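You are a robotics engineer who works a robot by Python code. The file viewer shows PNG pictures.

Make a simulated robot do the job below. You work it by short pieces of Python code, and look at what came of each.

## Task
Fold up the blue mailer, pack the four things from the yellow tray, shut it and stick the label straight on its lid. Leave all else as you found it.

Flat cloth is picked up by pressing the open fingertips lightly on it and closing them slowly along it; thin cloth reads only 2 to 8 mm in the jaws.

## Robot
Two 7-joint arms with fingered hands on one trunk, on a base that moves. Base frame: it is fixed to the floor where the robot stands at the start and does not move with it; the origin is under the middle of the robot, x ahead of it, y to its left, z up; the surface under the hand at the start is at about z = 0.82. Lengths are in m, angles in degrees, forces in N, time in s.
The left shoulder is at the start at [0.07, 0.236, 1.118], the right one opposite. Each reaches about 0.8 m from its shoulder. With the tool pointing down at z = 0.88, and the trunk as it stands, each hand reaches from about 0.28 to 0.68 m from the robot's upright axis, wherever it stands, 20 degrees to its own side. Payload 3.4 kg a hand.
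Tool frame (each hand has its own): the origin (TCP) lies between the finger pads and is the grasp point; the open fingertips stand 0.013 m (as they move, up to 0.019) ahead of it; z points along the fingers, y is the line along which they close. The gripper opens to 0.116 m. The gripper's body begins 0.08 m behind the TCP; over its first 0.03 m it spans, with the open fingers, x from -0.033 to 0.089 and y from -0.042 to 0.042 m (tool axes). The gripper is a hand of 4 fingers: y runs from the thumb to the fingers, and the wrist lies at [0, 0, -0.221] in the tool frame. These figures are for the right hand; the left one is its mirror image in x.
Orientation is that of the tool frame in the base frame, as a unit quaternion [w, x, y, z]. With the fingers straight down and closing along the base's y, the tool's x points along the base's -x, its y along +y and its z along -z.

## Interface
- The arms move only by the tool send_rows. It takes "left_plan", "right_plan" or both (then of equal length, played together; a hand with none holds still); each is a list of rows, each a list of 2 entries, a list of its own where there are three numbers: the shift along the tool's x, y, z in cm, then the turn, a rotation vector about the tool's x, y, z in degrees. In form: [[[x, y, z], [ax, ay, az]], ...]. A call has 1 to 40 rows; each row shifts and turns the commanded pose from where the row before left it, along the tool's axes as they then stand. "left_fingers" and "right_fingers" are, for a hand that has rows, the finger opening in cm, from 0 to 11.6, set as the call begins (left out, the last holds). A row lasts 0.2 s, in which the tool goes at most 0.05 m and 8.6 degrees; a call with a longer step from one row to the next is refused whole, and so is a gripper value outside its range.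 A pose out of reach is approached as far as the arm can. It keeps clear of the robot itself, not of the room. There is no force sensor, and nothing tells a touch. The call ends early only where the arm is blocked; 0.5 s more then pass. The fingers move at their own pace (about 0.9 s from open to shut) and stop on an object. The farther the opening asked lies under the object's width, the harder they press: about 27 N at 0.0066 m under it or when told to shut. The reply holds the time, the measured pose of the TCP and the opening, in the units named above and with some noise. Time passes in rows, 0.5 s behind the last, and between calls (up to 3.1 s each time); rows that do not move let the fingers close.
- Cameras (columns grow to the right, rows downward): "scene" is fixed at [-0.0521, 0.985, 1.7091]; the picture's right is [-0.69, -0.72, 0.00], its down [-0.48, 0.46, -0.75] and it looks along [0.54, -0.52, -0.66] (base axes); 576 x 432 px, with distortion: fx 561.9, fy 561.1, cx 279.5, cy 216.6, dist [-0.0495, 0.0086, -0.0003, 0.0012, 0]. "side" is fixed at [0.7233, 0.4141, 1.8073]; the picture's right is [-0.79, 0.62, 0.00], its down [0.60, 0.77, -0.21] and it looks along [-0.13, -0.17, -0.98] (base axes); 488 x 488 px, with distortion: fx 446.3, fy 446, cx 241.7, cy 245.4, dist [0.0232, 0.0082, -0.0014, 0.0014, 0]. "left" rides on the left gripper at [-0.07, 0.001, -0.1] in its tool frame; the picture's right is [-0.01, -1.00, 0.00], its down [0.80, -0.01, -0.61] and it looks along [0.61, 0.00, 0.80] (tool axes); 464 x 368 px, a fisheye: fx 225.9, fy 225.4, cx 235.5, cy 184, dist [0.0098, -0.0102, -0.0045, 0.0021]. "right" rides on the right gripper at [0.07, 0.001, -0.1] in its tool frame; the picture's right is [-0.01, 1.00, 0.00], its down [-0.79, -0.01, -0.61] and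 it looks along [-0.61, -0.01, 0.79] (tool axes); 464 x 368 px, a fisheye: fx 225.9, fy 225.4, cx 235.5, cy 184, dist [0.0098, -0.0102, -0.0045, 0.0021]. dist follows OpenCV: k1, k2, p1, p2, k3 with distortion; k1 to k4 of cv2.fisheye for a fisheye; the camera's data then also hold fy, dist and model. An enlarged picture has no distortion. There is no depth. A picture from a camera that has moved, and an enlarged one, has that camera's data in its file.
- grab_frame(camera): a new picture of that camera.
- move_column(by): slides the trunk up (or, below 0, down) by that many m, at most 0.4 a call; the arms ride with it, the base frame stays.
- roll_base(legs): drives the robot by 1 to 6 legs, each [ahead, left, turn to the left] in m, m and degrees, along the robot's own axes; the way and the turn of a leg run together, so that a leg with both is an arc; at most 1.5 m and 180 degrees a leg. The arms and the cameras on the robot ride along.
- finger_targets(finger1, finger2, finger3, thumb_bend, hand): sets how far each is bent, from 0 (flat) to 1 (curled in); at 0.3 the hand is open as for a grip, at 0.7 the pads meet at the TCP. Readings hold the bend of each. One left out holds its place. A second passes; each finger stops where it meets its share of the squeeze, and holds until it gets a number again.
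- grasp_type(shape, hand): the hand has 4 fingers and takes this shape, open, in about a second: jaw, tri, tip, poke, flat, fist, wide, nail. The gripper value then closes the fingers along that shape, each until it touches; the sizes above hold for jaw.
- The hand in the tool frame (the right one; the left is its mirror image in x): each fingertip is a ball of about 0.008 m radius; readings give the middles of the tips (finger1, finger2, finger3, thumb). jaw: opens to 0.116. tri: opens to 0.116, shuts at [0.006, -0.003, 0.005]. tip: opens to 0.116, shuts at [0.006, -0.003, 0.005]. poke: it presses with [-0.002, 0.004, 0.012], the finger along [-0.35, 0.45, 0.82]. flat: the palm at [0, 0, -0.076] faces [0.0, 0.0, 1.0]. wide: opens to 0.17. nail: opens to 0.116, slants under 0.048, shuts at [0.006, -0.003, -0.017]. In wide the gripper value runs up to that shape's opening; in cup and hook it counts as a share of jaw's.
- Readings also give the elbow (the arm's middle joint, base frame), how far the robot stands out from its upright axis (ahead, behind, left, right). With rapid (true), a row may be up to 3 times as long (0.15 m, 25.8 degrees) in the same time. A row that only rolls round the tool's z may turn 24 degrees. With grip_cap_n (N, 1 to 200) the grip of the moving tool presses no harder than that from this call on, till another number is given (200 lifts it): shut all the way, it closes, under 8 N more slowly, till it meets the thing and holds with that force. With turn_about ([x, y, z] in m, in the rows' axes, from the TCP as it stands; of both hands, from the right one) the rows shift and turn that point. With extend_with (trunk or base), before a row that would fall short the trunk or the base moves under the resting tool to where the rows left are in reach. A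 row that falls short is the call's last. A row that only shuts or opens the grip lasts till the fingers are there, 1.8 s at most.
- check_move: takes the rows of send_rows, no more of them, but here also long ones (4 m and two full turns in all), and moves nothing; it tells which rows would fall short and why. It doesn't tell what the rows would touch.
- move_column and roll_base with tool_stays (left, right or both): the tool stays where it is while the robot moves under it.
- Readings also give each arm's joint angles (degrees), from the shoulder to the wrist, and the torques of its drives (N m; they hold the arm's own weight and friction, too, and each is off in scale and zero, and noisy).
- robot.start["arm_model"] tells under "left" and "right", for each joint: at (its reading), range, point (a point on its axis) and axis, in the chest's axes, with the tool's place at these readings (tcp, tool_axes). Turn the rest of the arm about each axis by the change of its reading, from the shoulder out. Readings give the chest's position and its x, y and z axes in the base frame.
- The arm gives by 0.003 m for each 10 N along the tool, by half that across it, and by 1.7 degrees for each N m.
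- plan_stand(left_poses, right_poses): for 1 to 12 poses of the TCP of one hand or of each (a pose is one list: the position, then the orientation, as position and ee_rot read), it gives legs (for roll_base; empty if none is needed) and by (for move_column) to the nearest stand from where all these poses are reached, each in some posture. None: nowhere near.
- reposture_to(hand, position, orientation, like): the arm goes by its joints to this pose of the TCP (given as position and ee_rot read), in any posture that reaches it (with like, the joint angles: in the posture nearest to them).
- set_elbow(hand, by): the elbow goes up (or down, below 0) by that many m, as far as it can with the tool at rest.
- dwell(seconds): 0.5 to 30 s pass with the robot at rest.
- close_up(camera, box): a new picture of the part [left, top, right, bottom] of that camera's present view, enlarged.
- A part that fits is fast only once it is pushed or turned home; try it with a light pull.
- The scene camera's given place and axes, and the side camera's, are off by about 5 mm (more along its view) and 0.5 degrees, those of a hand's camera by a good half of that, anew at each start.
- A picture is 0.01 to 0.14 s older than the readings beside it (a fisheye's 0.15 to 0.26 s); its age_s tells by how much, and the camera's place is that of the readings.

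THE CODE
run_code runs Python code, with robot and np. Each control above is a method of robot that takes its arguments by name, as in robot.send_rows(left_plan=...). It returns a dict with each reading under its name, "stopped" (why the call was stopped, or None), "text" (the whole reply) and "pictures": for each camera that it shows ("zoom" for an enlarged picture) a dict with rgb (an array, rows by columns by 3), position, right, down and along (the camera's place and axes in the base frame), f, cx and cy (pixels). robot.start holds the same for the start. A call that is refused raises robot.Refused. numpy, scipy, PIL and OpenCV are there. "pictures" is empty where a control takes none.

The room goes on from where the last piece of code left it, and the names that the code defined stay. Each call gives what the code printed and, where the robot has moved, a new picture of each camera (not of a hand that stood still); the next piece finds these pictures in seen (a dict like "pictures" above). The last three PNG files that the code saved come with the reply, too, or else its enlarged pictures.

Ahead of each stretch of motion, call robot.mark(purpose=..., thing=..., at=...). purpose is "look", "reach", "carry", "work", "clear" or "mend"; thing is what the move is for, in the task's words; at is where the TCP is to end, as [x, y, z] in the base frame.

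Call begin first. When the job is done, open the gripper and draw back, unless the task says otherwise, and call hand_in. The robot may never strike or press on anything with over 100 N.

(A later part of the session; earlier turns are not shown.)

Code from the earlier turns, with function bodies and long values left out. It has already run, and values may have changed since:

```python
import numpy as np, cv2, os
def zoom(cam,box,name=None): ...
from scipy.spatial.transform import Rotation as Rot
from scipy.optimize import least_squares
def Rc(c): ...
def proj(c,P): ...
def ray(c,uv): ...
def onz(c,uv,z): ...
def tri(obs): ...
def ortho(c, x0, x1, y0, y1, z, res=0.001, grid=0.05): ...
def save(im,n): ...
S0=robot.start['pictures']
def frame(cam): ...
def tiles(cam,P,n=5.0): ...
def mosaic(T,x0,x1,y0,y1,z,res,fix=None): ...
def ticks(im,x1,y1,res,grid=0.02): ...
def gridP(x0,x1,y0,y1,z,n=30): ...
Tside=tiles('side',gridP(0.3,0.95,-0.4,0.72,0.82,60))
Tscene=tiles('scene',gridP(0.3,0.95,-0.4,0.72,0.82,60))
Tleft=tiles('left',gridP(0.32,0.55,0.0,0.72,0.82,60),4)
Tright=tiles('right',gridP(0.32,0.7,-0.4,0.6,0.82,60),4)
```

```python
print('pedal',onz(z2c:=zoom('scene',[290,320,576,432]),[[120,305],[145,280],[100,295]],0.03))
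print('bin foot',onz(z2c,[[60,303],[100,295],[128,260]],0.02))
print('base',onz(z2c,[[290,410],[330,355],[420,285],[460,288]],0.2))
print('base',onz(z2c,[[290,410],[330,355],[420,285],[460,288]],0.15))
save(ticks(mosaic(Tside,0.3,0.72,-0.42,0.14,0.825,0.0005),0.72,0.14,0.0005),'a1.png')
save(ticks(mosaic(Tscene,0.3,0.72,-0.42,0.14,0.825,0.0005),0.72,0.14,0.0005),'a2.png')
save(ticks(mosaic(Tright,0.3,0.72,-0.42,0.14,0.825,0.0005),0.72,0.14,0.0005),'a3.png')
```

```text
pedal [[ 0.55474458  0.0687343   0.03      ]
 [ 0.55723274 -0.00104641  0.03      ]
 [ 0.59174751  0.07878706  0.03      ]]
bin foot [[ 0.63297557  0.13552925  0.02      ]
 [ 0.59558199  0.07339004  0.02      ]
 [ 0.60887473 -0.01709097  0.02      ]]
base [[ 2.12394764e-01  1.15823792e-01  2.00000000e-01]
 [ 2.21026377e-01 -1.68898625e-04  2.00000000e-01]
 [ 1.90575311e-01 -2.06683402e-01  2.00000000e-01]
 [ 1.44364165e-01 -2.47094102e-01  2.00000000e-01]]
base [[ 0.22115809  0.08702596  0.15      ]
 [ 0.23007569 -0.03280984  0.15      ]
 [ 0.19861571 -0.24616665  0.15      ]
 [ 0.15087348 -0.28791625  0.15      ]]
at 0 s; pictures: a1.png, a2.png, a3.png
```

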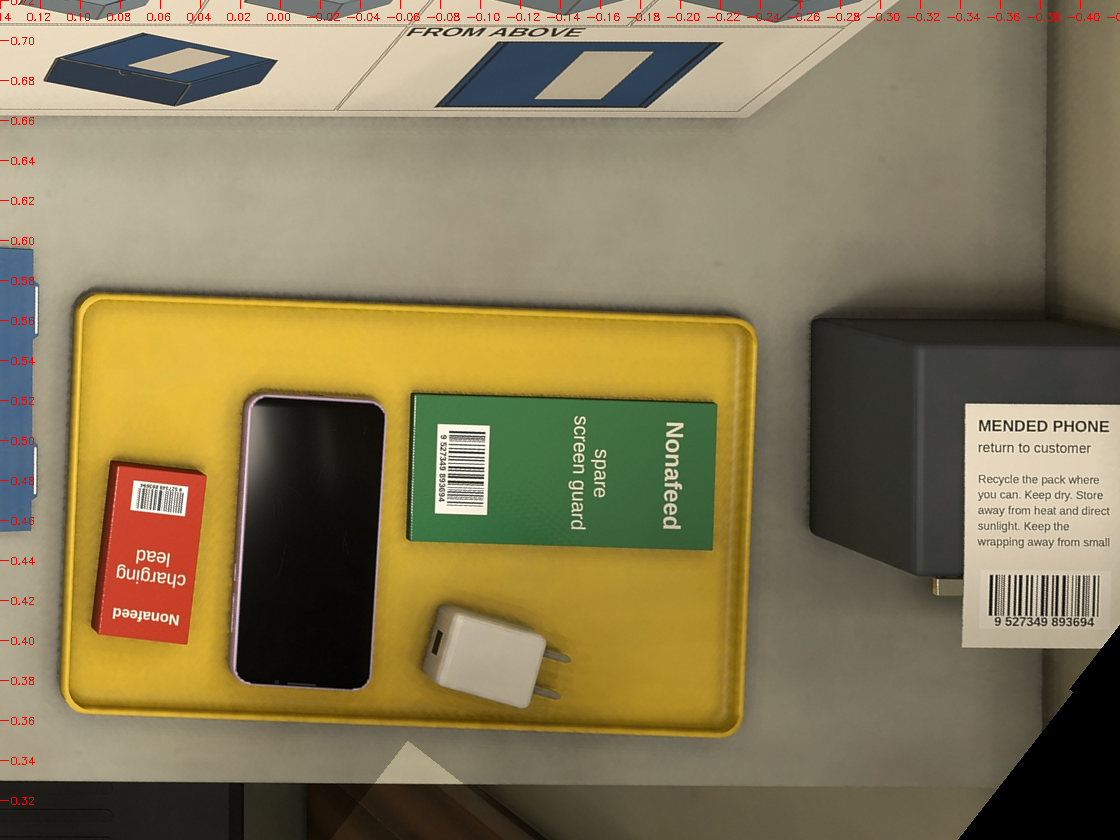

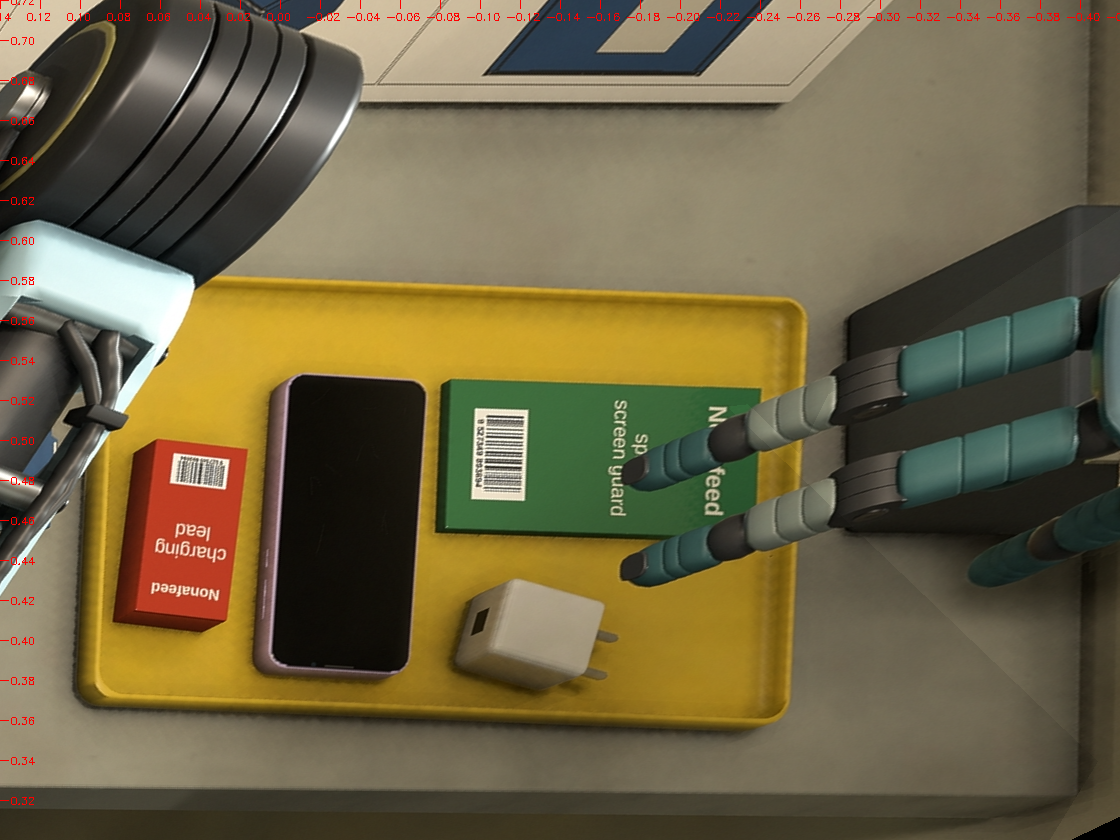

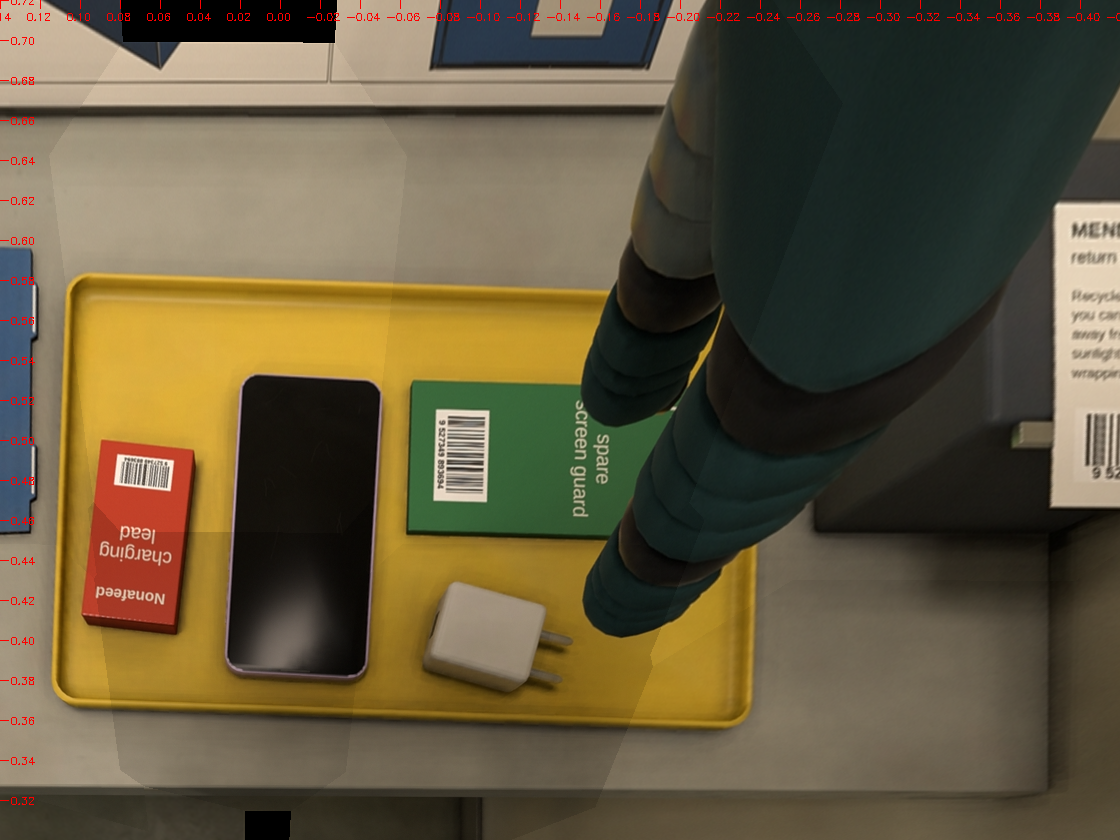

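```python
def mp(px,x1,y1,res,z): return np.array([x1-px[1]*res,y1-px[0]*res,z])
A=lambda p:mp(p,.72,.72,.0004,.82); B=lambda p:mp(p,.72,.42,.0004,.82); C=lambda p:mp(p,.96,.6,.0004,.82); L_=lambda p:mp(p,.54,.72,.0004,.82); D=lambda p:mp(p,.72,.14,.0005,.825)
F={ 'tblcorner':dict(side=A((44,969)),scene=A((46,963)),left=L_((48,522))),
 'inLfar':dict(side=A((133,303)),scene=A((146,284))),
 'inLnear':dict(side=A((130,656)),scene=A((141,640)),left=L_((129,210))),
 'outLnear':dict(side=A((328,674)),scene=A((340,659)),left=L_((327,229))),
 'slotN1':dict(side=A((527,544)),scene=A((543,527)),left=L_((525,99))),
 'slotN2':dict(side=A((538,623)),scene=A((554,606)),left=L_((535,177))),
 'earF1':dict(side=A((343,814)),scene=A((355,800)),left=L_((341,368))),
 'earF2':dict(side=A((405,846)),scene=A((417,832)),left=L_((404,400))),
 'fwL':dict(side=A((521,859)),scene=A((535,847)),left=L_((520,413))),
 'earB1':dict(side=A((348,147)),scene=A((365,127))),
 'earB2':dict(side=A((410,117)),scene=A((429,95))),
 'slotF1':dict(side=A((529,342)),scene=A((547,323))),
 'slotF2':dict(side=A((539,421)),scene=A((557,402))),
 'dustL':dict(side=C((87,405)),scene=C((105,380))),
 'dustR':dict(side=C((948,411)),scene=C((982,384))),
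 'lidL':dict(side=C((250,331)),scene=C((272,304))),
 'lidR':dict(side=C((787,336)),scene=C((816,307))),
 'earBR':dict(side=C((982,756)),scene=C((1014,733))),
 'fwR':dict(side=B((348,864)),left=L_((1093,416))),
 'earFR':dict(side=B((526,822)),left=L_((1273,372))),
 'inRnear':dict(side=B((742,666)),left=L_((1487,217)),right=D((30,532))),
 'inRfar':dict(side=B((745,314)),right=D((32,248))),
 'redTL':dict(scene=D((157,440)),right=D((101,440))),
 'redTR':dict(side=D((206,474)),scene=D((246,449)),right=D((194,449))),
 'redBR':dict(side=D((187,643)),scene=D((225,620)),right=D((176,624))),
 'redBL':dict(side=D((100,634)),scene=D((136,612)),right=D((83,615))),
 'grTL':dict(side=D((414,395)),scene=D((451,380)),right=D((412,380))),
 'grTR':dict(side=D((717,403)),scene=D((760,389))),
 'grBL':dict(side=D((410,541)),scene=D((447,529)),right=D((407,531))),
 'bc1':dict(side=D((437,424)),scene=D((474,408)),right=D((436,409))),
 'bc2':dict(side=D((489,425)),scene=D((529,410)),right=D((489,411))),
 'bc3':dict(side=D((487,515)),scene=D((525,501)),right=D((486,502))),
 'bc4':dict(side=D((435,513)),scene=D((471,499)),right=D((433,500))),
}
cams=['side','scene','left','right']
cpos={'side':Tside[0]['position'],'scene':Tscene[0]['position'],'left':np.mean([t['position'] for t in Tleft],0),'right':np.mean([t['position'] for t in Tright],0)}
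names=list(F)
flat=['slotN1','slotN2','slotF1','slotF2','lidL','lidR','outLnear','fwL','fwR']
def res_(v):
    r=[]; cp=v[:24].reshape(4,6); P=v[25:].reshape(-1,3)
    for i,n in enumerate(names):
        for c,q in F[n].items():
            k=cams.index(c); d=q-cpos[c]; d=Rot.from_rotvec(cp[k,3:]).apply(d/np.linalg.norm(d)); o=cpos[c]+cp[k,:3]
            r+=list(np.cross(P[i]-o,d)/0.0004)
        if n in flat: r.append((P[i,2]-v[24])/0.0005)
    for k in range(4):
        s=1 if k<2 else 0.5
        r+=list(cp[k,:3]/(0.004*s))+list(cp[k,3:]/np.radians(0.35*s))
    r.append((v[24]-0.8218)/0.003)
    return np.array(r)
v0=np.r_[np.zeros(24),0.822,np.concatenate([list(F[n].values())[0] for n in names])]
sol=least_squares(res_,v0); v=sol.x
print(np.round(v[:24].reshape(4,6)*[1000,1000,1000,57.3,57.3,57.3],2),v[24],np.sqrt(np.mean(sol.fun**2)))
PF={n:p for n,p in zip(names,v[25:].reshape(-1,3))}
for n in names: print(n,np.round(PF[n],4))
CORR={c:v[:24].reshape(4,6)[i].copy() for i,c in enumerate(cams)}
```

```text
[[ 1.23  3.5   1.91 -0.11  0.07  0.01]
 [-0.65 -3.73 -2.88  0.27  0.22  0.32]
 [ 0.88  0.7   2.28 -0.07 -0.07 -0.14]
 [-1.02 -0.64 -1.79 -0.03  0.11 -0.  ]] 0.8212395317085601 0.3555512098626707
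tblcorner [0.331  0.7053 0.8182]
inLfar [0.5987 0.6684 0.8208]
inLnear [0.4576 0.6696 0.8212]
outLnear [0.4501 0.5905 0.8211]
slotN1 [0.5023 0.5108 0.8212]
slotN2 [0.4708 0.5065 0.8215]
earF1 [0.3942 0.5844 0.8215]
earF2 [0.3815 0.5596 0.8213]
fwL [0.376  0.513  0.8212]
earB1 [0.661  0.5823 0.8207]
earB2 [0.6731 0.5574 0.8214]
slotF1 [0.5831 0.5099 0.8213]
slotF2 [0.5517 0.5059 0.8214]
dustL [0.7982 0.5671 0.8203]
dustR [0.7957 0.2223 0.8217]
lidL [0.8277 0.5017 0.8211]
lidR [0.8261 0.2871 0.8213]
earBR [0.6578 0.2088 0.8223]
fwR [0.374  0.2823 0.8211]
earFR [0.3915 0.2111 0.8224]
inRnear [0.4534 0.1245 0.8217]
inRfar [0.5946 0.1234 0.8223]
redTL [0.4887 0.0856 0.8358]
redTR [0.485  0.0412 0.8349]
redBR [0.4013 0.0503 0.8346]
redBL [0.4054 0.0942 0.8351]
grTL [ 0.5229 -0.065   0.8291]
grTR [ 0.5188 -0.2167  0.8287]
grBL [ 0.4495 -0.0631  0.8291]
bc1 [ 0.5087 -0.0765  0.8293]
bc2 [ 0.5078 -0.1026  0.8293]
bc3 [ 0.4631 -0.1012  0.8296]
bc4 [ 0.4641 -0.0752  0.8294]
at 0 s; pictures: none, as the robot has not moved
```

```python
def fixc(c,cam):
    k=CORR[cam]; R=Rot.from_rotvec(k[3:]); d=dict(c)
    d['position']=c['position']+k[:3]
    for a in('right','down','along'): d[a]=R.apply(c[a])
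    return d
cl=frame('left'); cr=frame('right')
save(cv2.resize(cl['rgb'],None,fx=2.4,fy=2.4,interpolation=cv2.INTER_CUBIC),'a1.png')
save(ortho(cl,-1.5,1.2,-0.6,2.2,0.0,0.003,0.25),'a2.png')
z=zoom('left',[0,120,170,368],'a3.png')
```

```text
at 0 s; pictures: a1.png, a2.png, a3.png
```

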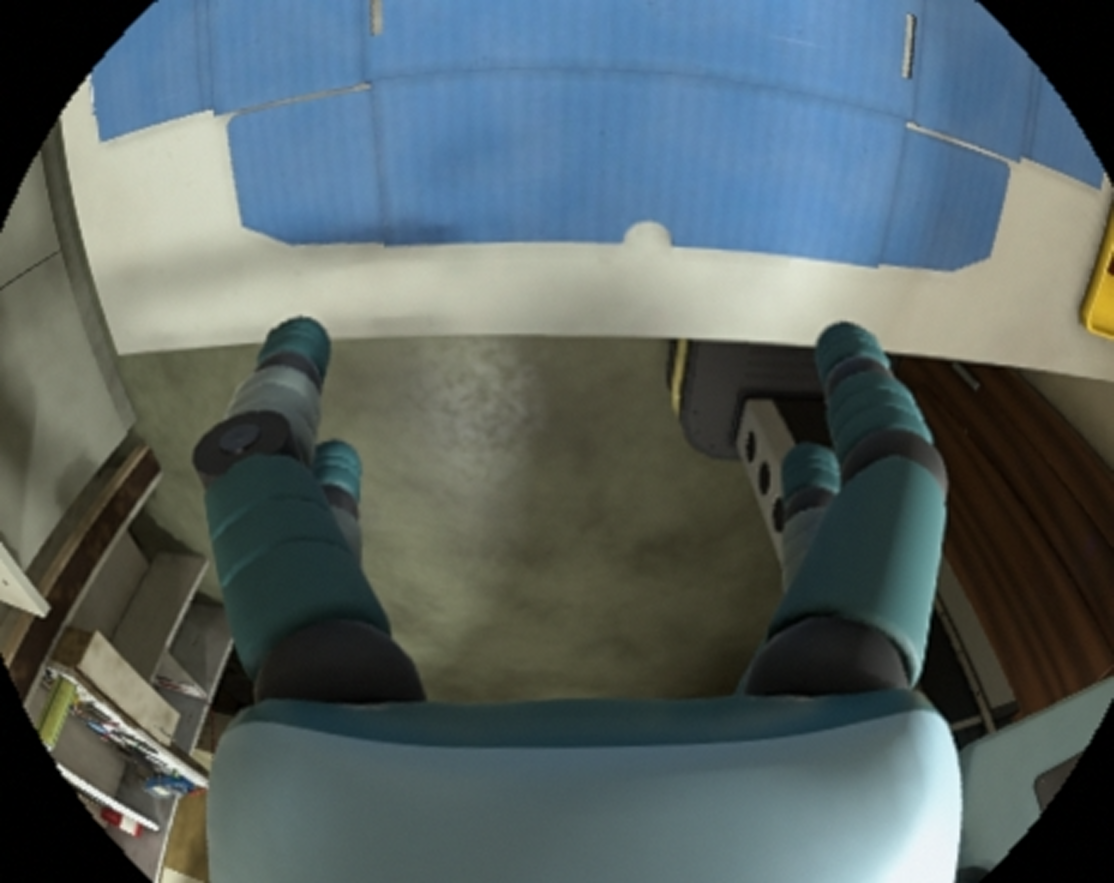

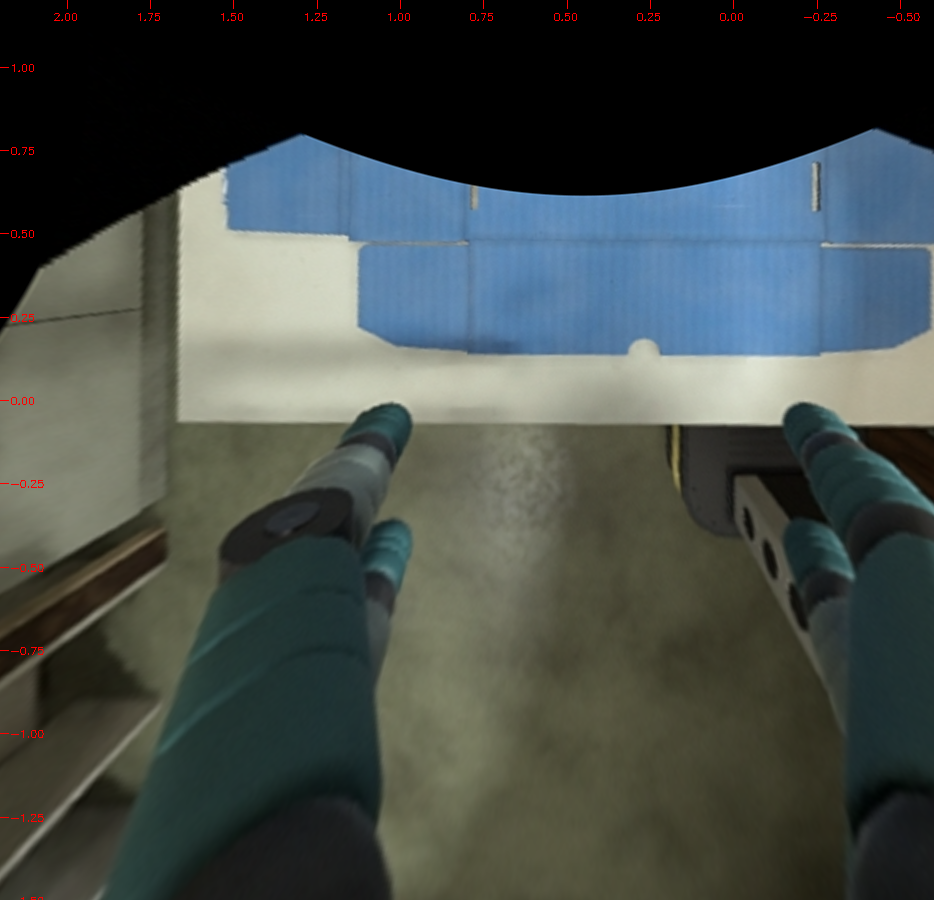

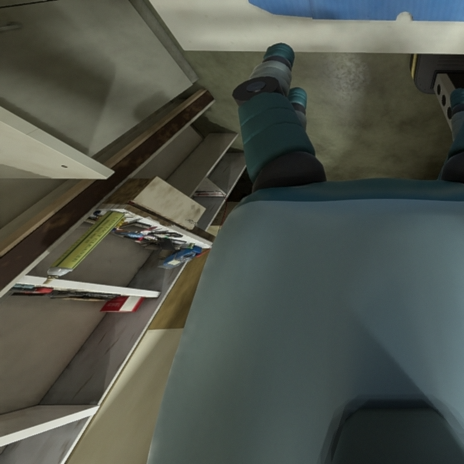

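```python
print(np.std([t['position'] for t in Tleft],0),np.std([t['position'] for t in Tright],0))
AM=robot.start['arm_model']
def fk(h,q,links=False):
    m=AM[h]; R=np.eye(3); t=np.zeros(3); pts=[]; ax=[]
    for i in range(7):
        a=np.array(m['axis'][i]); a=a/np.linalg.norm(a); p=np.array(m['point'][i])
        pts.append(R@p+t); ax.append(R@a)
        Ri=Rot.from_rotvec(a*np.radians(q[i]-m['at'][i])).as_matrix()
        t=R@(p-Ri@p)+t; R=R@Ri
    P=R@np.array(m['tcp'])+t; RT=R@np.array(m['tool_axes']).T
    return (P,RT,np.array(pts),np.array(ax)) if links else (P,RT)
def ik(h,P,R,chest,q0=None,yaw=0):
    Rz=Rot.from_euler('z',yaw,degrees=True).as_matrix()
    P=Rz.T@(np.array(P)-chest); R=Rz.T@R
    rg=np.array(AM[h]['range']); q=np.array(AM[h]['at'] if q0 is None else q0,float); q=np.clip(q,rg[:,0]+0.5,rg[:,1]-0.5)
    mid=rg.mean(1); half=(rg[:,1]-rg[:,0])/2
    def f(q_):
        p,r=fk(h,q_); return np.r_[(p-P)*1000,Rot.from_matrix(r@R.T).as_rotvec()*200,0.5*((q_-mid)/half)**3]
    s=least_squares(f,q,bounds=(rg[:,0],rg[:,1]),max_nfev=60)
    return s.x,np.linalg.norm(s.fun[:3]),np.linalg.norm(s.fun[3:6])/200*57.3
def unit(v): v=np.array(v,float); return v/np.linalg.norm(v)
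def ori(z,y):
    z=unit(z); y=np.array(y,float); y=unit(y-z*(y@z)); return np.stack([np.cross(y,z),y,z],1)
def rx(a): return Rot.from_euler('x',a,degrees=True).as_matrix()
def ry(a): return Rot.from_euler('y',a,degrees=True).as_matrix()
def rz(a): return Rot.from_euler('z',a,degrees=True).as_matrix()
DOWN=ori([0,0,-1],[0,1,0])
np.set_printoptions(suppress=True,precision=4,linewidth=160)
print(DOWN)
# test: back-left ear fork
xf=0.297; xb=xf+0.153; yc=0.397+0.155; zt=0.8208
def earpose(th,phi,vt=0.17,hh=0.04):
    t=np.radians(th); e=np.array([np.cos(t),0,np.sin(t)]); n=np.array([-np.sin(t),0,np.cos(t)])
    p=np.array([xb,yc+vt,zt])+e*hh
    z=-np.cos(np.radians(phi))*np.array([0,1,0])-np.sin(np.radians(phi))*e
    R=ori(z,n)
    if (-R[:,0])@e<0: R=ori(z,-n)
    return p,R
for bx,by,dz in [(-0.05,0.55,0),(0,0.6,0),(-0.05,0.62,0),(-0.05,0.62,0.08),(-0.05,0.62,-0.08)]:
    ch=np.array([bx,by,1.1188+dz]); print('stand',bx,by,dz); q=None
    for th,phi in [(0,0),(45,10),(90,30),(125,30)]:
        p,R=earpose(th,phi); q,e1,e2=ik('left',p,R,ch,q); print('  L',th,np.round(q),round(e1,1),round(e2,1))
    q=None
    for tilt in (0,35):
        q,e1,e2=ik('right',[xf+0.07,yc-0.02,0.835],ry(-tilt)@DOWN,ch,q); print('  R',tilt,np.round(q),round(e1,1),round(e2,1))
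```

```text
[5.55111512e-17 5.55111512e-17 2.22044605e-16] [0.00000000e+00 3.46944695e-18 2.22044605e-16]
[[-1.  0.  0.]
 [ 0.  1.  0.]
 [ 0.  0. -1.]]
stand -0.05 0.55 0
  L 0 [  52.   19.  -30.   12.  123. -103.   63.] 0.6 0.2
  L 45 [  47.   26.  -30.   36.  120. -101.   31.] 0.0 0.0
  L 90 [ 30.  41. -23.  81. 105. -84.  13.] 0.0 0.0
  L 125 [  5.  43.  -8. 102. 103. -65. -16.] 0.0 0.0
  R 0 [ 85.  21. -95.  99.  84. -84. -11.] 0.0 0.0
  R 35 [  87.   21. -108.  122.   43.  -86.   19.] 0.0 0.0
stand 0 0.6 0
  L 0 [ 24.  24. -17.  60. 119. -88.  80.] 0.0 0.0
  L 45 [ 28.  31. -25.  67. 121. -89.  42.] 0.0 0.0
  L 90 [ 22.  46. -27.  99. 106. -73.  21.] 0.0 0.0
  L 125 [ -2.  53. -16. 117. 104. -48. -11.] 0.0 0.0
  R 0 [ 80.  34. -92. 117.  79. -87.  -6.] 0.0 0.0
  R 35 [  88.   30. -112.  138.   39.  -90.   25.] 0.0 0.0
stand -0.05 0.62 0
  L 0 [ 39.  16. -19.  37. 114. -92.  74.] 0.0 0.0
  L 45 [ 41.  22. -29.  47. 117. -92.  37.] 0.0 0.0
  L 90 [ 32.  36. -29.  86. 101. -77.  20.] 0.0 0.0
  L 125 [ 12.  45. -24. 106.  99. -52.  -8.] 0.0 0.0
  R 0 [ 76.  35. -86. 108.  78. -90. -17.] 0.0 0.0
  R 35 [  77.   39. -100.  132.   35.  -87.    8.] 0.0 0.0
stand -0.05 0.62 0.08
  L 0 [ 46.  11. -23.  11. 114. -92.  56.] 14.5 4.6
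  L 45 [ 51.  10. -19.  11. 100. -98.  15.] 5.3 1.7
  L 90 [ 26.  27. -23.  75.  92. -80.   8.] 0.0 0.0
  L 125 [  6.  32. -18.  95.  93. -58. -22.] 0.0 0.0
  R 0 [ 66.  33. -88. 103.  68. -84. -20.] 0.0 0.0
  R 35 [ 59.  39. -98. 124.  19. -83.   4.] 0.0 0.0
stand -0.05 0.62 -0.08
  L 0 [ 35.  22. -18.  60. 118. -86.  90.] 0.0 0.0
  L 45 [ 41.  27. -26.  63. 120. -89.  51.] 0.0 0.0
  L 90 [ 42.  43. -35.  92. 109. -76.  29.] 0.0 0.0
  L 125 [ 23.  55. -28. 114. 104. -50.   3.] 0.0 0.0
  R 0 [ 97.  35. -94. 109.  95. -88. -16.] 0.0 0.0
  R 35 [ 101.   39. -104.  136.   56.  -85.   12.] 0.0 0.0
at 0 s; pictures: none, as the robot has not moved
```

```python
from scipy.interpolate import PchipInterpolator
from scipy.spatial.transform import Slerp
def q2R(q): return Rot.from_quat([q[1],q[2],q[3],q[0]]).as_matrix()
def R2q(R): x,y,z,w=Rot.from_matrix(R).as_quat(); return [w,x,y,z]
LAST=dict(robot.start); CMD={}
def sync(r=None,hands=('left','right')):
    r=r or LAST
    for h in hands: CMD[h]=(np.array(r[h+'_position'],float),q2R(r[h+'_ee_rot']))
sync()
def ang(Ra,Rb): return np.degrees(Rot.from_matrix(Ra.T@Rb).magnitude())
def timed(start,wps,v=0.035,w=7.0):
    # wps: (p,R[,v]) ; returns times in rows
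    P=[start[0]];Rs=[start[1]];T=[0.]
    for wp in wps:
        p=np.array(wp[0],float); R=wp[1] if wp[1] is not None else Rs[-1]
        vv=wp[2] if len(wp)>2 and wp[2] else v; ww=wp[3] if len(wp)>3 else w
        T.append(T[-1]+max(np.linalg.norm(p-P[-1])/vv,ang(Rs[-1],R)/ww,0.02)); P.append(p); Rs.append(R)
    return np.array(T),np.array(P),Rs
def sample(T,P,Rs,n,lin=False):
    t=np.linspace(0,T[-1],n+1)[1:]
    p=np.stack([np.interp(t,T,P[:,i]) for i in range(3)],1) if (lin or len(T)<3) else PchipInterpolator(T,P)(t)
    R=Slerp(T,Rot.from_matrix(np.array(Rs)))(np.clip(t,0,T[-1])).as_matrix()
    return list(zip(p,R))
def torows(start,poses):
    rows=[]; p0,R0=start
    for p,R in poses:
        rows.append([[float(a) for a in R0.T@(p-p0)*100],[float(a) for a in np.degrees(Rot.from_matrix(R0.T@R).as_rotvec())]]); p0,R0=p,R
    return rows
def plan(left=None,right=None,v=0.035,w=7.0,lin=False,nmin=1):
    W={h:x for h,x in(('left',left),('right',right)) if x is not None}
    TT={h:timed(CMD[h],x,v,w) for h,x in W.items()}
    n=max(nmin,int(np.ceil(max(t[0][-1] for t in TT.values())-1e-6)))
    while True:
        PS={h:sample(*t,n,lin) for h,t in TT.items()}; RW={h:torows(CMD[h],p) for h,p in PS.items()}
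        if all(np.linalg.norm(r[0])<4.9 and np.linalg.norm(r[1])<8.5 for x in RW.values() for r in x): return PS,RW,n
        n+=1
def report(r,hands=('left','right')):
    print('t',r.get('time_s'),'stopped',r.get('stopped'))
    for h in hands:
        p=np.array(r[h+'_position']); R=q2R(r[h+'_ee_rot'])
        print(' ',h,p,'err mm',np.round((p-CMD[h][0])*1000,1),'deg',np.round(np.degrees(Rot.from_matrix(R@CMD[h][1].T).as_rotvec()),1),'open',r[h+'_opening'],'q',np.round(r[h+'_joint angles']).astype(int).tolist())
def go(left=None,right=None,lf=None,rf=None,v=0.035,w=7.0,lin=False,nmin=1,quiet=False,**kw):
    global LAST
    PS,RW,n=plan(left,right,v,w,lin,nmin)
    for i in range(0,n,40):
        a={h+'_plan':x[i:i+40] for h,x in RW.items()}
        if i==0:
            if lf is not None: a['left_fingers']=lf
            if rf is not None: a['right_fingers']=rf
        r=robot.send_rows(**a,**kw); LAST=r
        for h in PS: CMD[h]=PS[h][min(i+40,n)-1]
        if r['stopped']: print('STOPPED',r['text']); report(r); sync(r,list(PS)); return r
    if not quiet: print('rows',n); report(r)
    return r
def chk(left=None,right=None,**kw):
    PS,RW,n=plan(left,right,**kw)
    if n>40:
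        idx=np.unique(np.round(np.linspace(0,n-1,40)).astype(int)); RW={h:torows(CMD[h],[p[i] for i in idx]) for h,p in PS.items()}
    r=robot.check_move(**{h+'_plan':x for h,x in RW.items()}); print(n,r['text']); return r
def mark(purpose,thing,at): robot.mark(purpose=purpose,thing=thing,at=[float(a) for a in at])

# ---- mailer model: flat coordinates (u,v), origin at the middle of the front crease
Wd=0.153; HV=0.1182; FV=0.1152; HH=0.075
def mirror(p): return [(u,-v) for u,v in p]
PAN={'base':(None,None,[(0,-HV),(Wd,-HV),(Wd,HV),(0,HV)]),
 'F':('base',((0,0),(0,1)),[(0,-FV),(0,FV),(-HH,FV),(-HH,0.01),(-HH+0.01,0),(-HH,-0.01),(-HH,-FV)]),
 'B':('base',((Wd,0),(0,-1)),[(Wd,-FV),(Wd,FV),(Wd+HH,FV),(Wd+HH,-FV)]),
 'lid':('B',((0.228,0),(0,-1)),[(0.228,-0.1075),(0.228,0.1075),(0.377,0.1075),(0.377,-0.1075)]),
 'T':('lid',((0.377,0),(0,-1)),[(0.377,-0.102),(0.377,0.102),(0.426,0.102),(0.440,0.096),(0.446,0.082),(0.446,-0.082),(0.440,-0.096),(0.426,-0.102)])}
for s,sg in(('L',1),('R',-1)):
    m=(lambda p:p) if sg>0 else mirror
    PAN['FE'+s]=('F',((0,sg*FV),(sg,0)),m([(-0.003,FV),(-0.003,0.1832),(-0.007,0.187),(-0.057,0.187),(-0.070,0.162),(-0.073,FV)]))
    PAN['BE'+s]=('B',((0,sg*FV),(sg,0)),m([(Wd+0.003,FV),(Wd+0.003,0.1832),(Wd+0.007,0.187),(Wd+0.057,0.187),(Wd+0.070,0.162),(Wd+0.073,FV)]))
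    PAN['O'+s]=('base',((0,sg*HV),(sg,0)),m([(-0.001,HV),(-0.001,0.1932),(0.154,0.1932),(0.154,HV)]))
    PAN['S'+s]=('O'+s,((0,sg*0.1932),(sg,0)),m([(0.003,0.1932),(0.003,0.1996),(0.150,0.1996),(0.150,0.1932)]))
    PAN['I'+s]=('S'+s,((0,sg*0.1996),(sg,0)),m([(0.003,0.1996),(0.006,0.2724),(0.022,0.2724),(0.024,0.2754),(0.050,0.2754),(0.052,0.2724),(0.103,0.2724),(0.105,0.2754),(0.131,0.2754),(0.133,0.2724),(0.147,0.2724),(0.150,0.1996)]))
    PAN['D'+s]=('lid',((0,sg*0.1075),(sg,0)),m([(0.231,0.1075),(0.233,0.119),(0.239,0.130),(0.252,0.144),(0.270,0.158),(0.294,0.1725),(0.347,0.1725),(0.370,0.1075)]))
BOX={k:0.0 for k in PAN if k!='base'}; BOX.update(x=0.4497,y=0.3971,yaw=-0.45,z=0.8208,pitch=0.,roll=0.)
def panelT(name,b):
    if name=='base': return rz(b['yaw'])@ry(b['pitch'])@rx(b['roll']),np.array([b['x'],b['y'],b['z']])
    par,(o,a),_=PAN[name]; R,t=panelT(par,b); o=np.array([*o,0.]); Ri=Rot.from_rotvec(np.array([*a,0.])*np.radians(b[name])).as_matrix()
    return R@Ri,R@(o-Ri@o)+t
def pw(name,uv,b=None,n=0.0):
    R,t=panelT(name,b or BOX); uv=np.array(uv,float); return np.concatenate([uv,np.full(uv.shape[:-1]+(1,),n)],-1)@R.T+t
def draw(c,b=None,names=None,scale=1,col=(255,60,0)):
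    im=c['rgb'].copy()
    if scale!=1: im=cv2.resize(im,None,fx=scale,fy=scale,interpolation=cv2.INTER_CUBIC)
    for k in names or PAN:
        P=pw(k,PAN[k][2],b); P=np.vstack([P,P[:1]])
        Q=np.concatenate([np.linspace(P[i],P[i+1],8) for i in range(len(P)-1)])
        ok=((Q-c['position'])@c['along'])>0.01
        uv=(proj(c,Q)+0.5)*scale-0.5
        for i in range(len(uv)-1):
            if ok[i] and ok[i+1] and np.abs(uv[i:i+2]).max()<5000: cv2.line(im,tuple(np.round(uv[i]*8).astype(int)),tuple(np.round(uv[i+1]*8).astype(int)),col,1,cv2.LINE_AA,3)
    return im
def Z(cam,box): return fixc(zoom(cam,box),cam) if cam in('side','scene') else zoom(cam,box)
def Fr(cam): return fixc(frame(cam),cam) if cam in('side','scene') else frame(cam)
save(draw(Z('side',[130,150,440,440]),scale=2),'a1.png')
b=dict(BOX); b.update(F=90,B=90,FEL=90,BEL=90,FER=90,BER=90,OL=90,SL=90,IL=45,OR=45,DL=45,DR=45,T=45)
save(draw(Z('scene',[140,60,400,380]),b,scale=2),'a2.png')
```

```text
at 0 s; pictures: a1.png, a2.png
```

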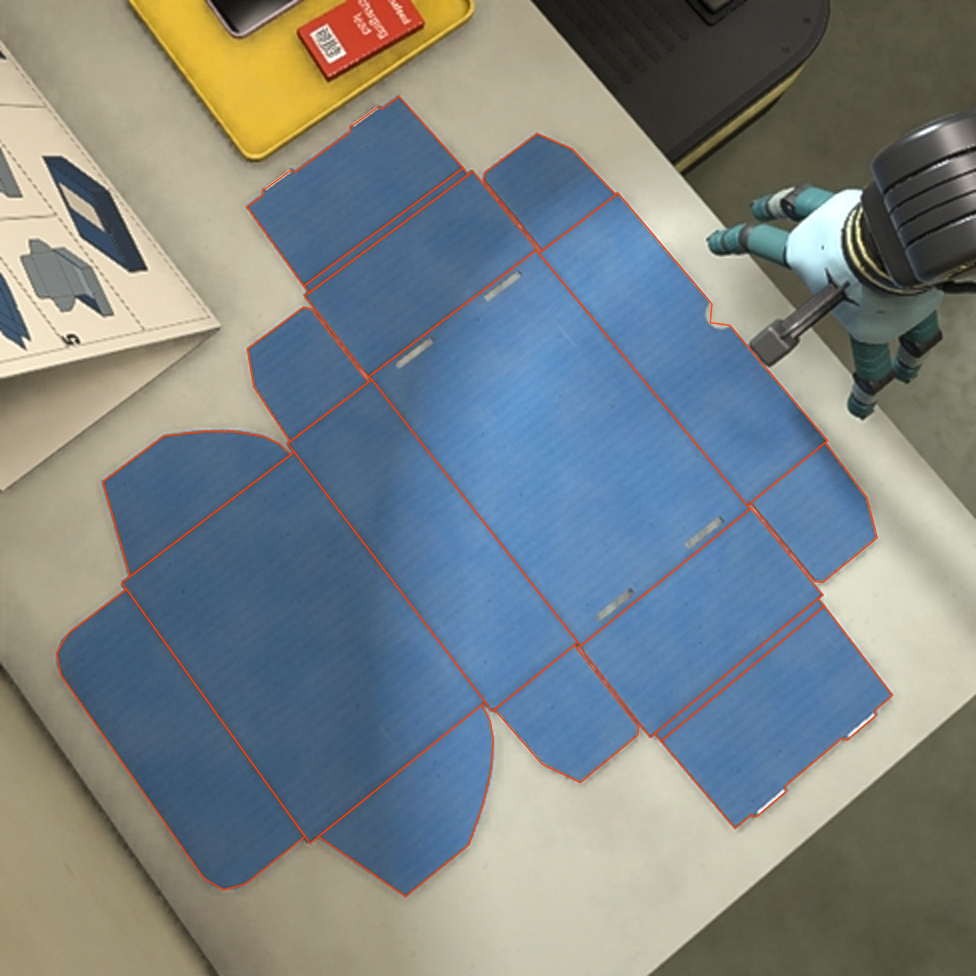

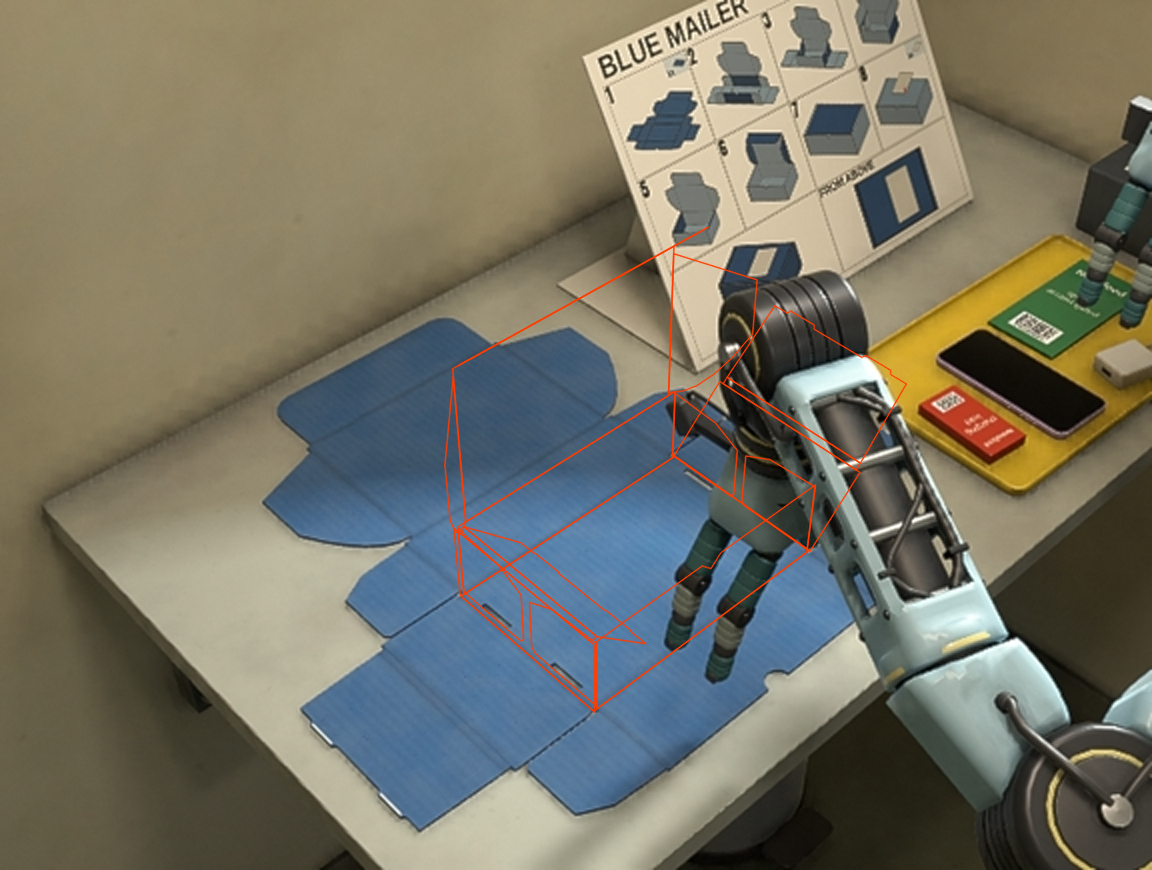

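```python
Hm=cv2.getPerspectiveTransform(np.float32([[180,201],[356,98],[404,266],[234,373]]),np.float32([[0.119,0.155],[-0.119,0.155],[-0.119,0],[0.119,0]]))
print('label on card (v,u):',cv2.perspectiveTransform(np.float32([[[263,180],[318,148],[356,269],[301,303]]]),Hm))
mark('reach','blue mailer',[0.325,0.59,1.02])
r=robot.roll_base(legs=[[-0.02,0.575,0]]); LAST=r; sync(); print(r['text'])
```

```text
label on card (v,u): [[[ 0.0186  0.1341]
  [-0.0565  0.1337]
  [-0.0595  0.0215]
  [ 0.0175  0.0217]]]
time_s: 4.0
left_position: [0.3557, 1.0008, 0.9476]
left_ee_rot: [-0.001, 0.002, 1.0, -0.002]
left_opening: 0.1158
left_shape: jaw
left_bend: [0.3, 0.3, 0.3, 0.3]
left_fingertips: [[-0.0189, 0.0663, 0.0052], [0.0191, 0.0656, 0.0047], [0.019, -0.0663, 0.005], [-0.0188, -0.0659, 0.0052]]
left_joint angles: [1.7, 72.1, 18.5, 114.7, 81.1, -115.4, 110.1]
left_joint torques: [6.66, 9.64, 4.78, 2.04, 0.06, 0.06, 0.07]
left_elbow: [0.083, 1.0692, 1.0447]
right_position: [0.3304, 0.5853, 1.0245]
right_ee_rot: [-0.001, 0.002, 1.0, -0.002]
right_opening: 0.1159
right_shape: jaw
right_bend: [0.3, 0.3, 0.3, 0.3]
right_fingertips: [[0.0194, 0.0661, 0.0054], [-0.0184, 0.0656, 0.0046], [-0.0193, -0.0661, 0.0046], [0.0195, -0.0662, 0.0049]]
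right_joint angles: [86.9, 10.5, -64.1, 106.0, 94.1, -115.3, 5.7]
right_joint torques: [10.85, 0.94, 6.16, -0.14, 0.06, -0.09, 0.04]
right_elbow: [0.324, 0.307, 1.1166]
trunk travel left (down, up): [-0.625, 0.315]
robot x, y, heading: [-0.0163, 0.5684, -0.4]
stands out: [0.466, 0.263, 0.57, 0.321]
chest position: [-0.0144, 0.5729, 1.1189]
chest axes: [[1.0, -0.0061, -0.0022], [0.0061, 1.0, -0.0022], [0.0022, 0.0021, 1.0]]
at 4 s; pictures: scene, right, left, side
```

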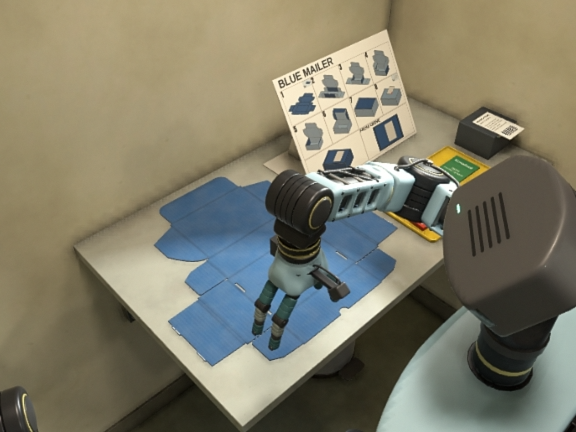

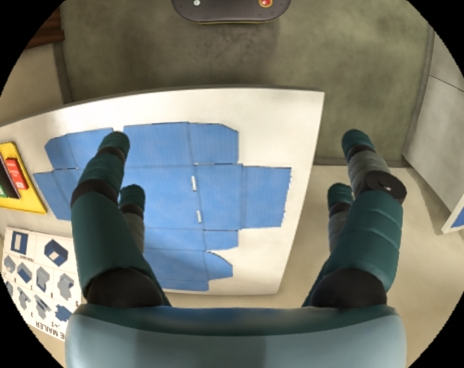

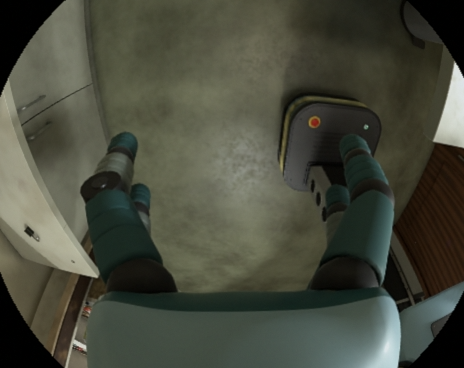

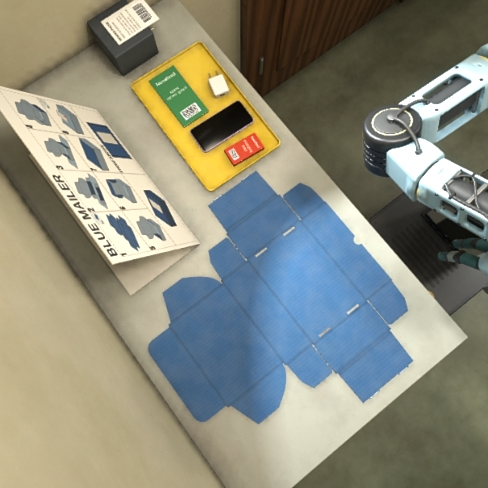

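```python
cl2=Fr('left')
print('white panel corner',tri([(cl2,[98,277]),(S0['left'],[20,255])]))
save(draw(Fr('right'),scale=2),'a1.png')
RT=ry(-40)@DOWN
pR0=np.array([0.4497+0.06+0.0113,0.3971-0.02,0.8455])
SL=np.array([-0.153,0.16,0])
chk(right=[(pR0+[-0.02,0.02,0.05],RT),(pR0,RT),(pR0+SL,RT)])
xb=0.4497+0.153-0.153; yc=0.397+0.16
for th,phi,vt in [(0,8,0.21),(0,8,0.168),(45,15,0.168),(90,30,0.168),(125,30,0.168)]:
    p,R=earpose(th,phi,vt,0.042)
    if th==0 and vt>0.2: print(R)
    chk(left=[(p,R)])
```

```text
white panel corner (array([-0.3241,  1.5549,  0.6803]), [np.float64(0.004762112128596301), np.float64(0.004762112128596405)])
24 every row is in reach
right fingertips at the last pose, as now bent (base frame): [[0.356, 0.601, 0.83], [0.385, 0.601, 0.855], [0.384, 0.469, 0.854], [0.355, 0.469, 0.83]]
[[-0.9903  0.     -0.1392]
 [ 0.1392  0.     -0.9903]
 [ 0.     -1.     -0.    ]]
13 every row is in reach
left fingertips at the last pose, as now bent (base frame): [[0.508, 0.759, 0.755], [0.47, 0.764, 0.755], [0.47, 0.763, 0.887], [0.508, 0.758, 0.887]]
13 every row is in reach
left fingertips at the last pose, as now bent (base frame): [[0.508, 0.717, 0.755], [0.47, 0.722, 0.754], [0.47, 0.722, 0.886], [0.508, 0.716, 0.887]]
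14 every row is in reach
left fingertips at the last pose, as now bent (base frame): [[0.536, 0.714, 0.816], [0.51, 0.724, 0.79], [0.417, 0.724, 0.883], [0.443, 0.714, 0.909]]
15 every row is in reach
left fingertips at the last pose, as now bent (base frame): [[0.514, 0.71, 0.876], [0.514, 0.729, 0.843], [0.382, 0.73, 0.843], [0.382, 0.71, 0.876]]
18 every row is in reach
left fingertips at the last pose, as now bent (base frame): [[0.47, 0.71, 0.904], [0.489, 0.729, 0.877], [0.381, 0.729, 0.801], [0.362, 0.71, 0.828]]
at 4 s; pictures: scene, side, a1.png
```

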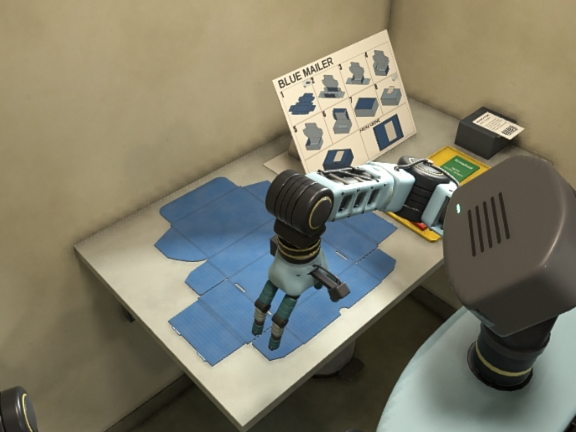

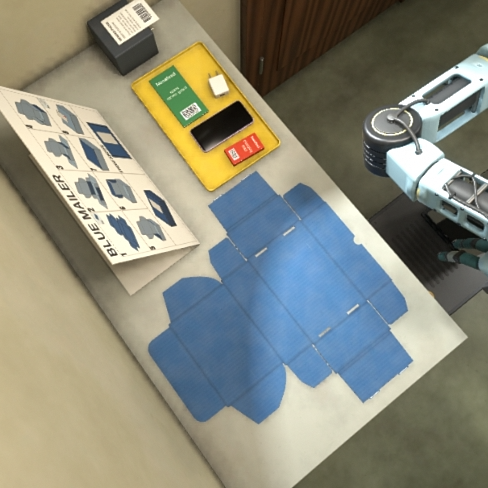

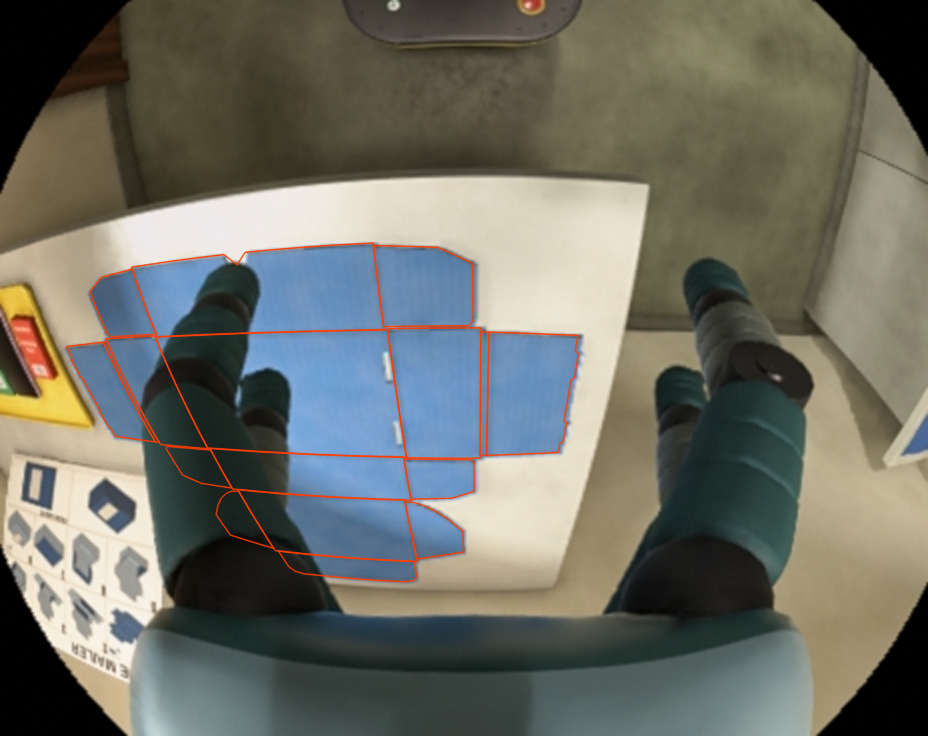

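```python
mark('reach','blue mailer',pR0)
r=go(right=[(pR0+[-0.012,0.012,0.035],RT),(pR0+[0,0,0.006],RT,0.02),(pR0+[0,0,-0.002],RT,0.005)])
print(r['right_fingertips'],r['right_bend'],r['right_joint torques'],r['chest position'])
z=Z('scene',[250,220,380,320]); save(draw(z,names=['base']),'a1.png')
```

```text
rows 12
t 6.7 stopped None
  left [0.3547 1.0005 0.9479] err mm [-1.  -0.3  0.3] deg [ 0.1 -0.1 -0.1] open 0.1158 q [2, 72, 19, 115, 81, -115, 110]
  right [0.5202 0.3755 0.8458] err mm [-0.8 -1.6  2.3] deg [-0.1  0.  -0.1] open 0.1159 q [76, 56, -94, 119, 36, -66, -14]
[[0.0194, 0.0661, 0.0054], [-0.0184, 0.0656, 0.0046], [-0.0193, -0.0661, 0.0046], [0.0195, -0.0662, 0.0049]] [0.3, 0.3, 0.3, 0.3] [8.34, 1.84, 5.23, 1.29, -0.07, 0.08, -0.02] [-0.0157, 0.5705, 1.1186]
at 7 s; pictures: scene, right, side, a1.png
```

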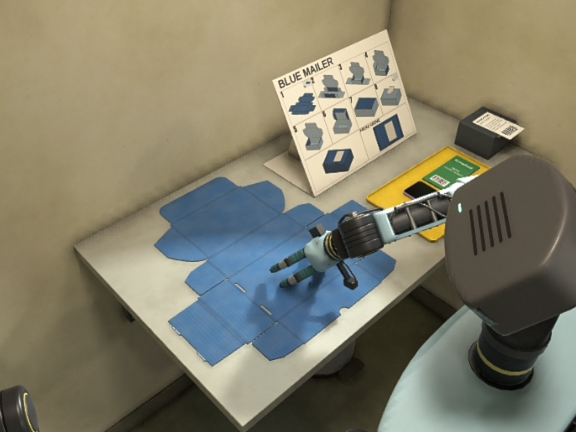

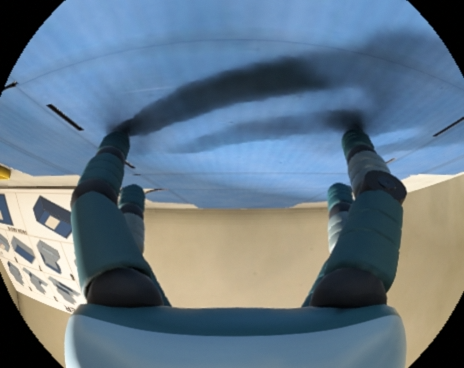

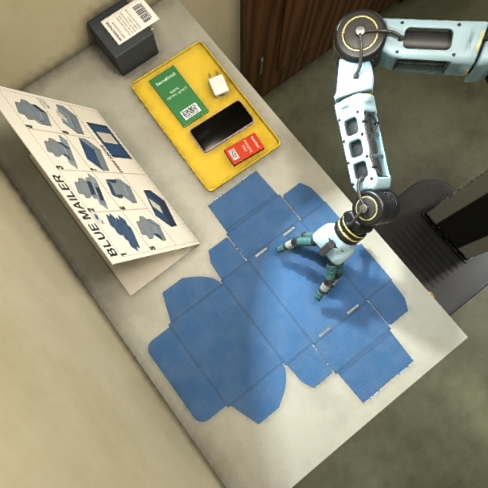

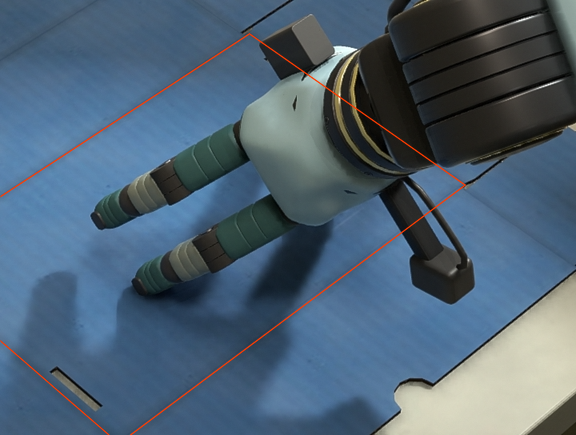

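```python
z1=Z('right',[80,100,160,180]); z2=Z('right',[315,95,395,175]); z3=Z('scene',[255,255,325,305])
```

```text
at 7 s; pictures: 125_zoom.png, 126_zoom.png, 127_zoom.png
```

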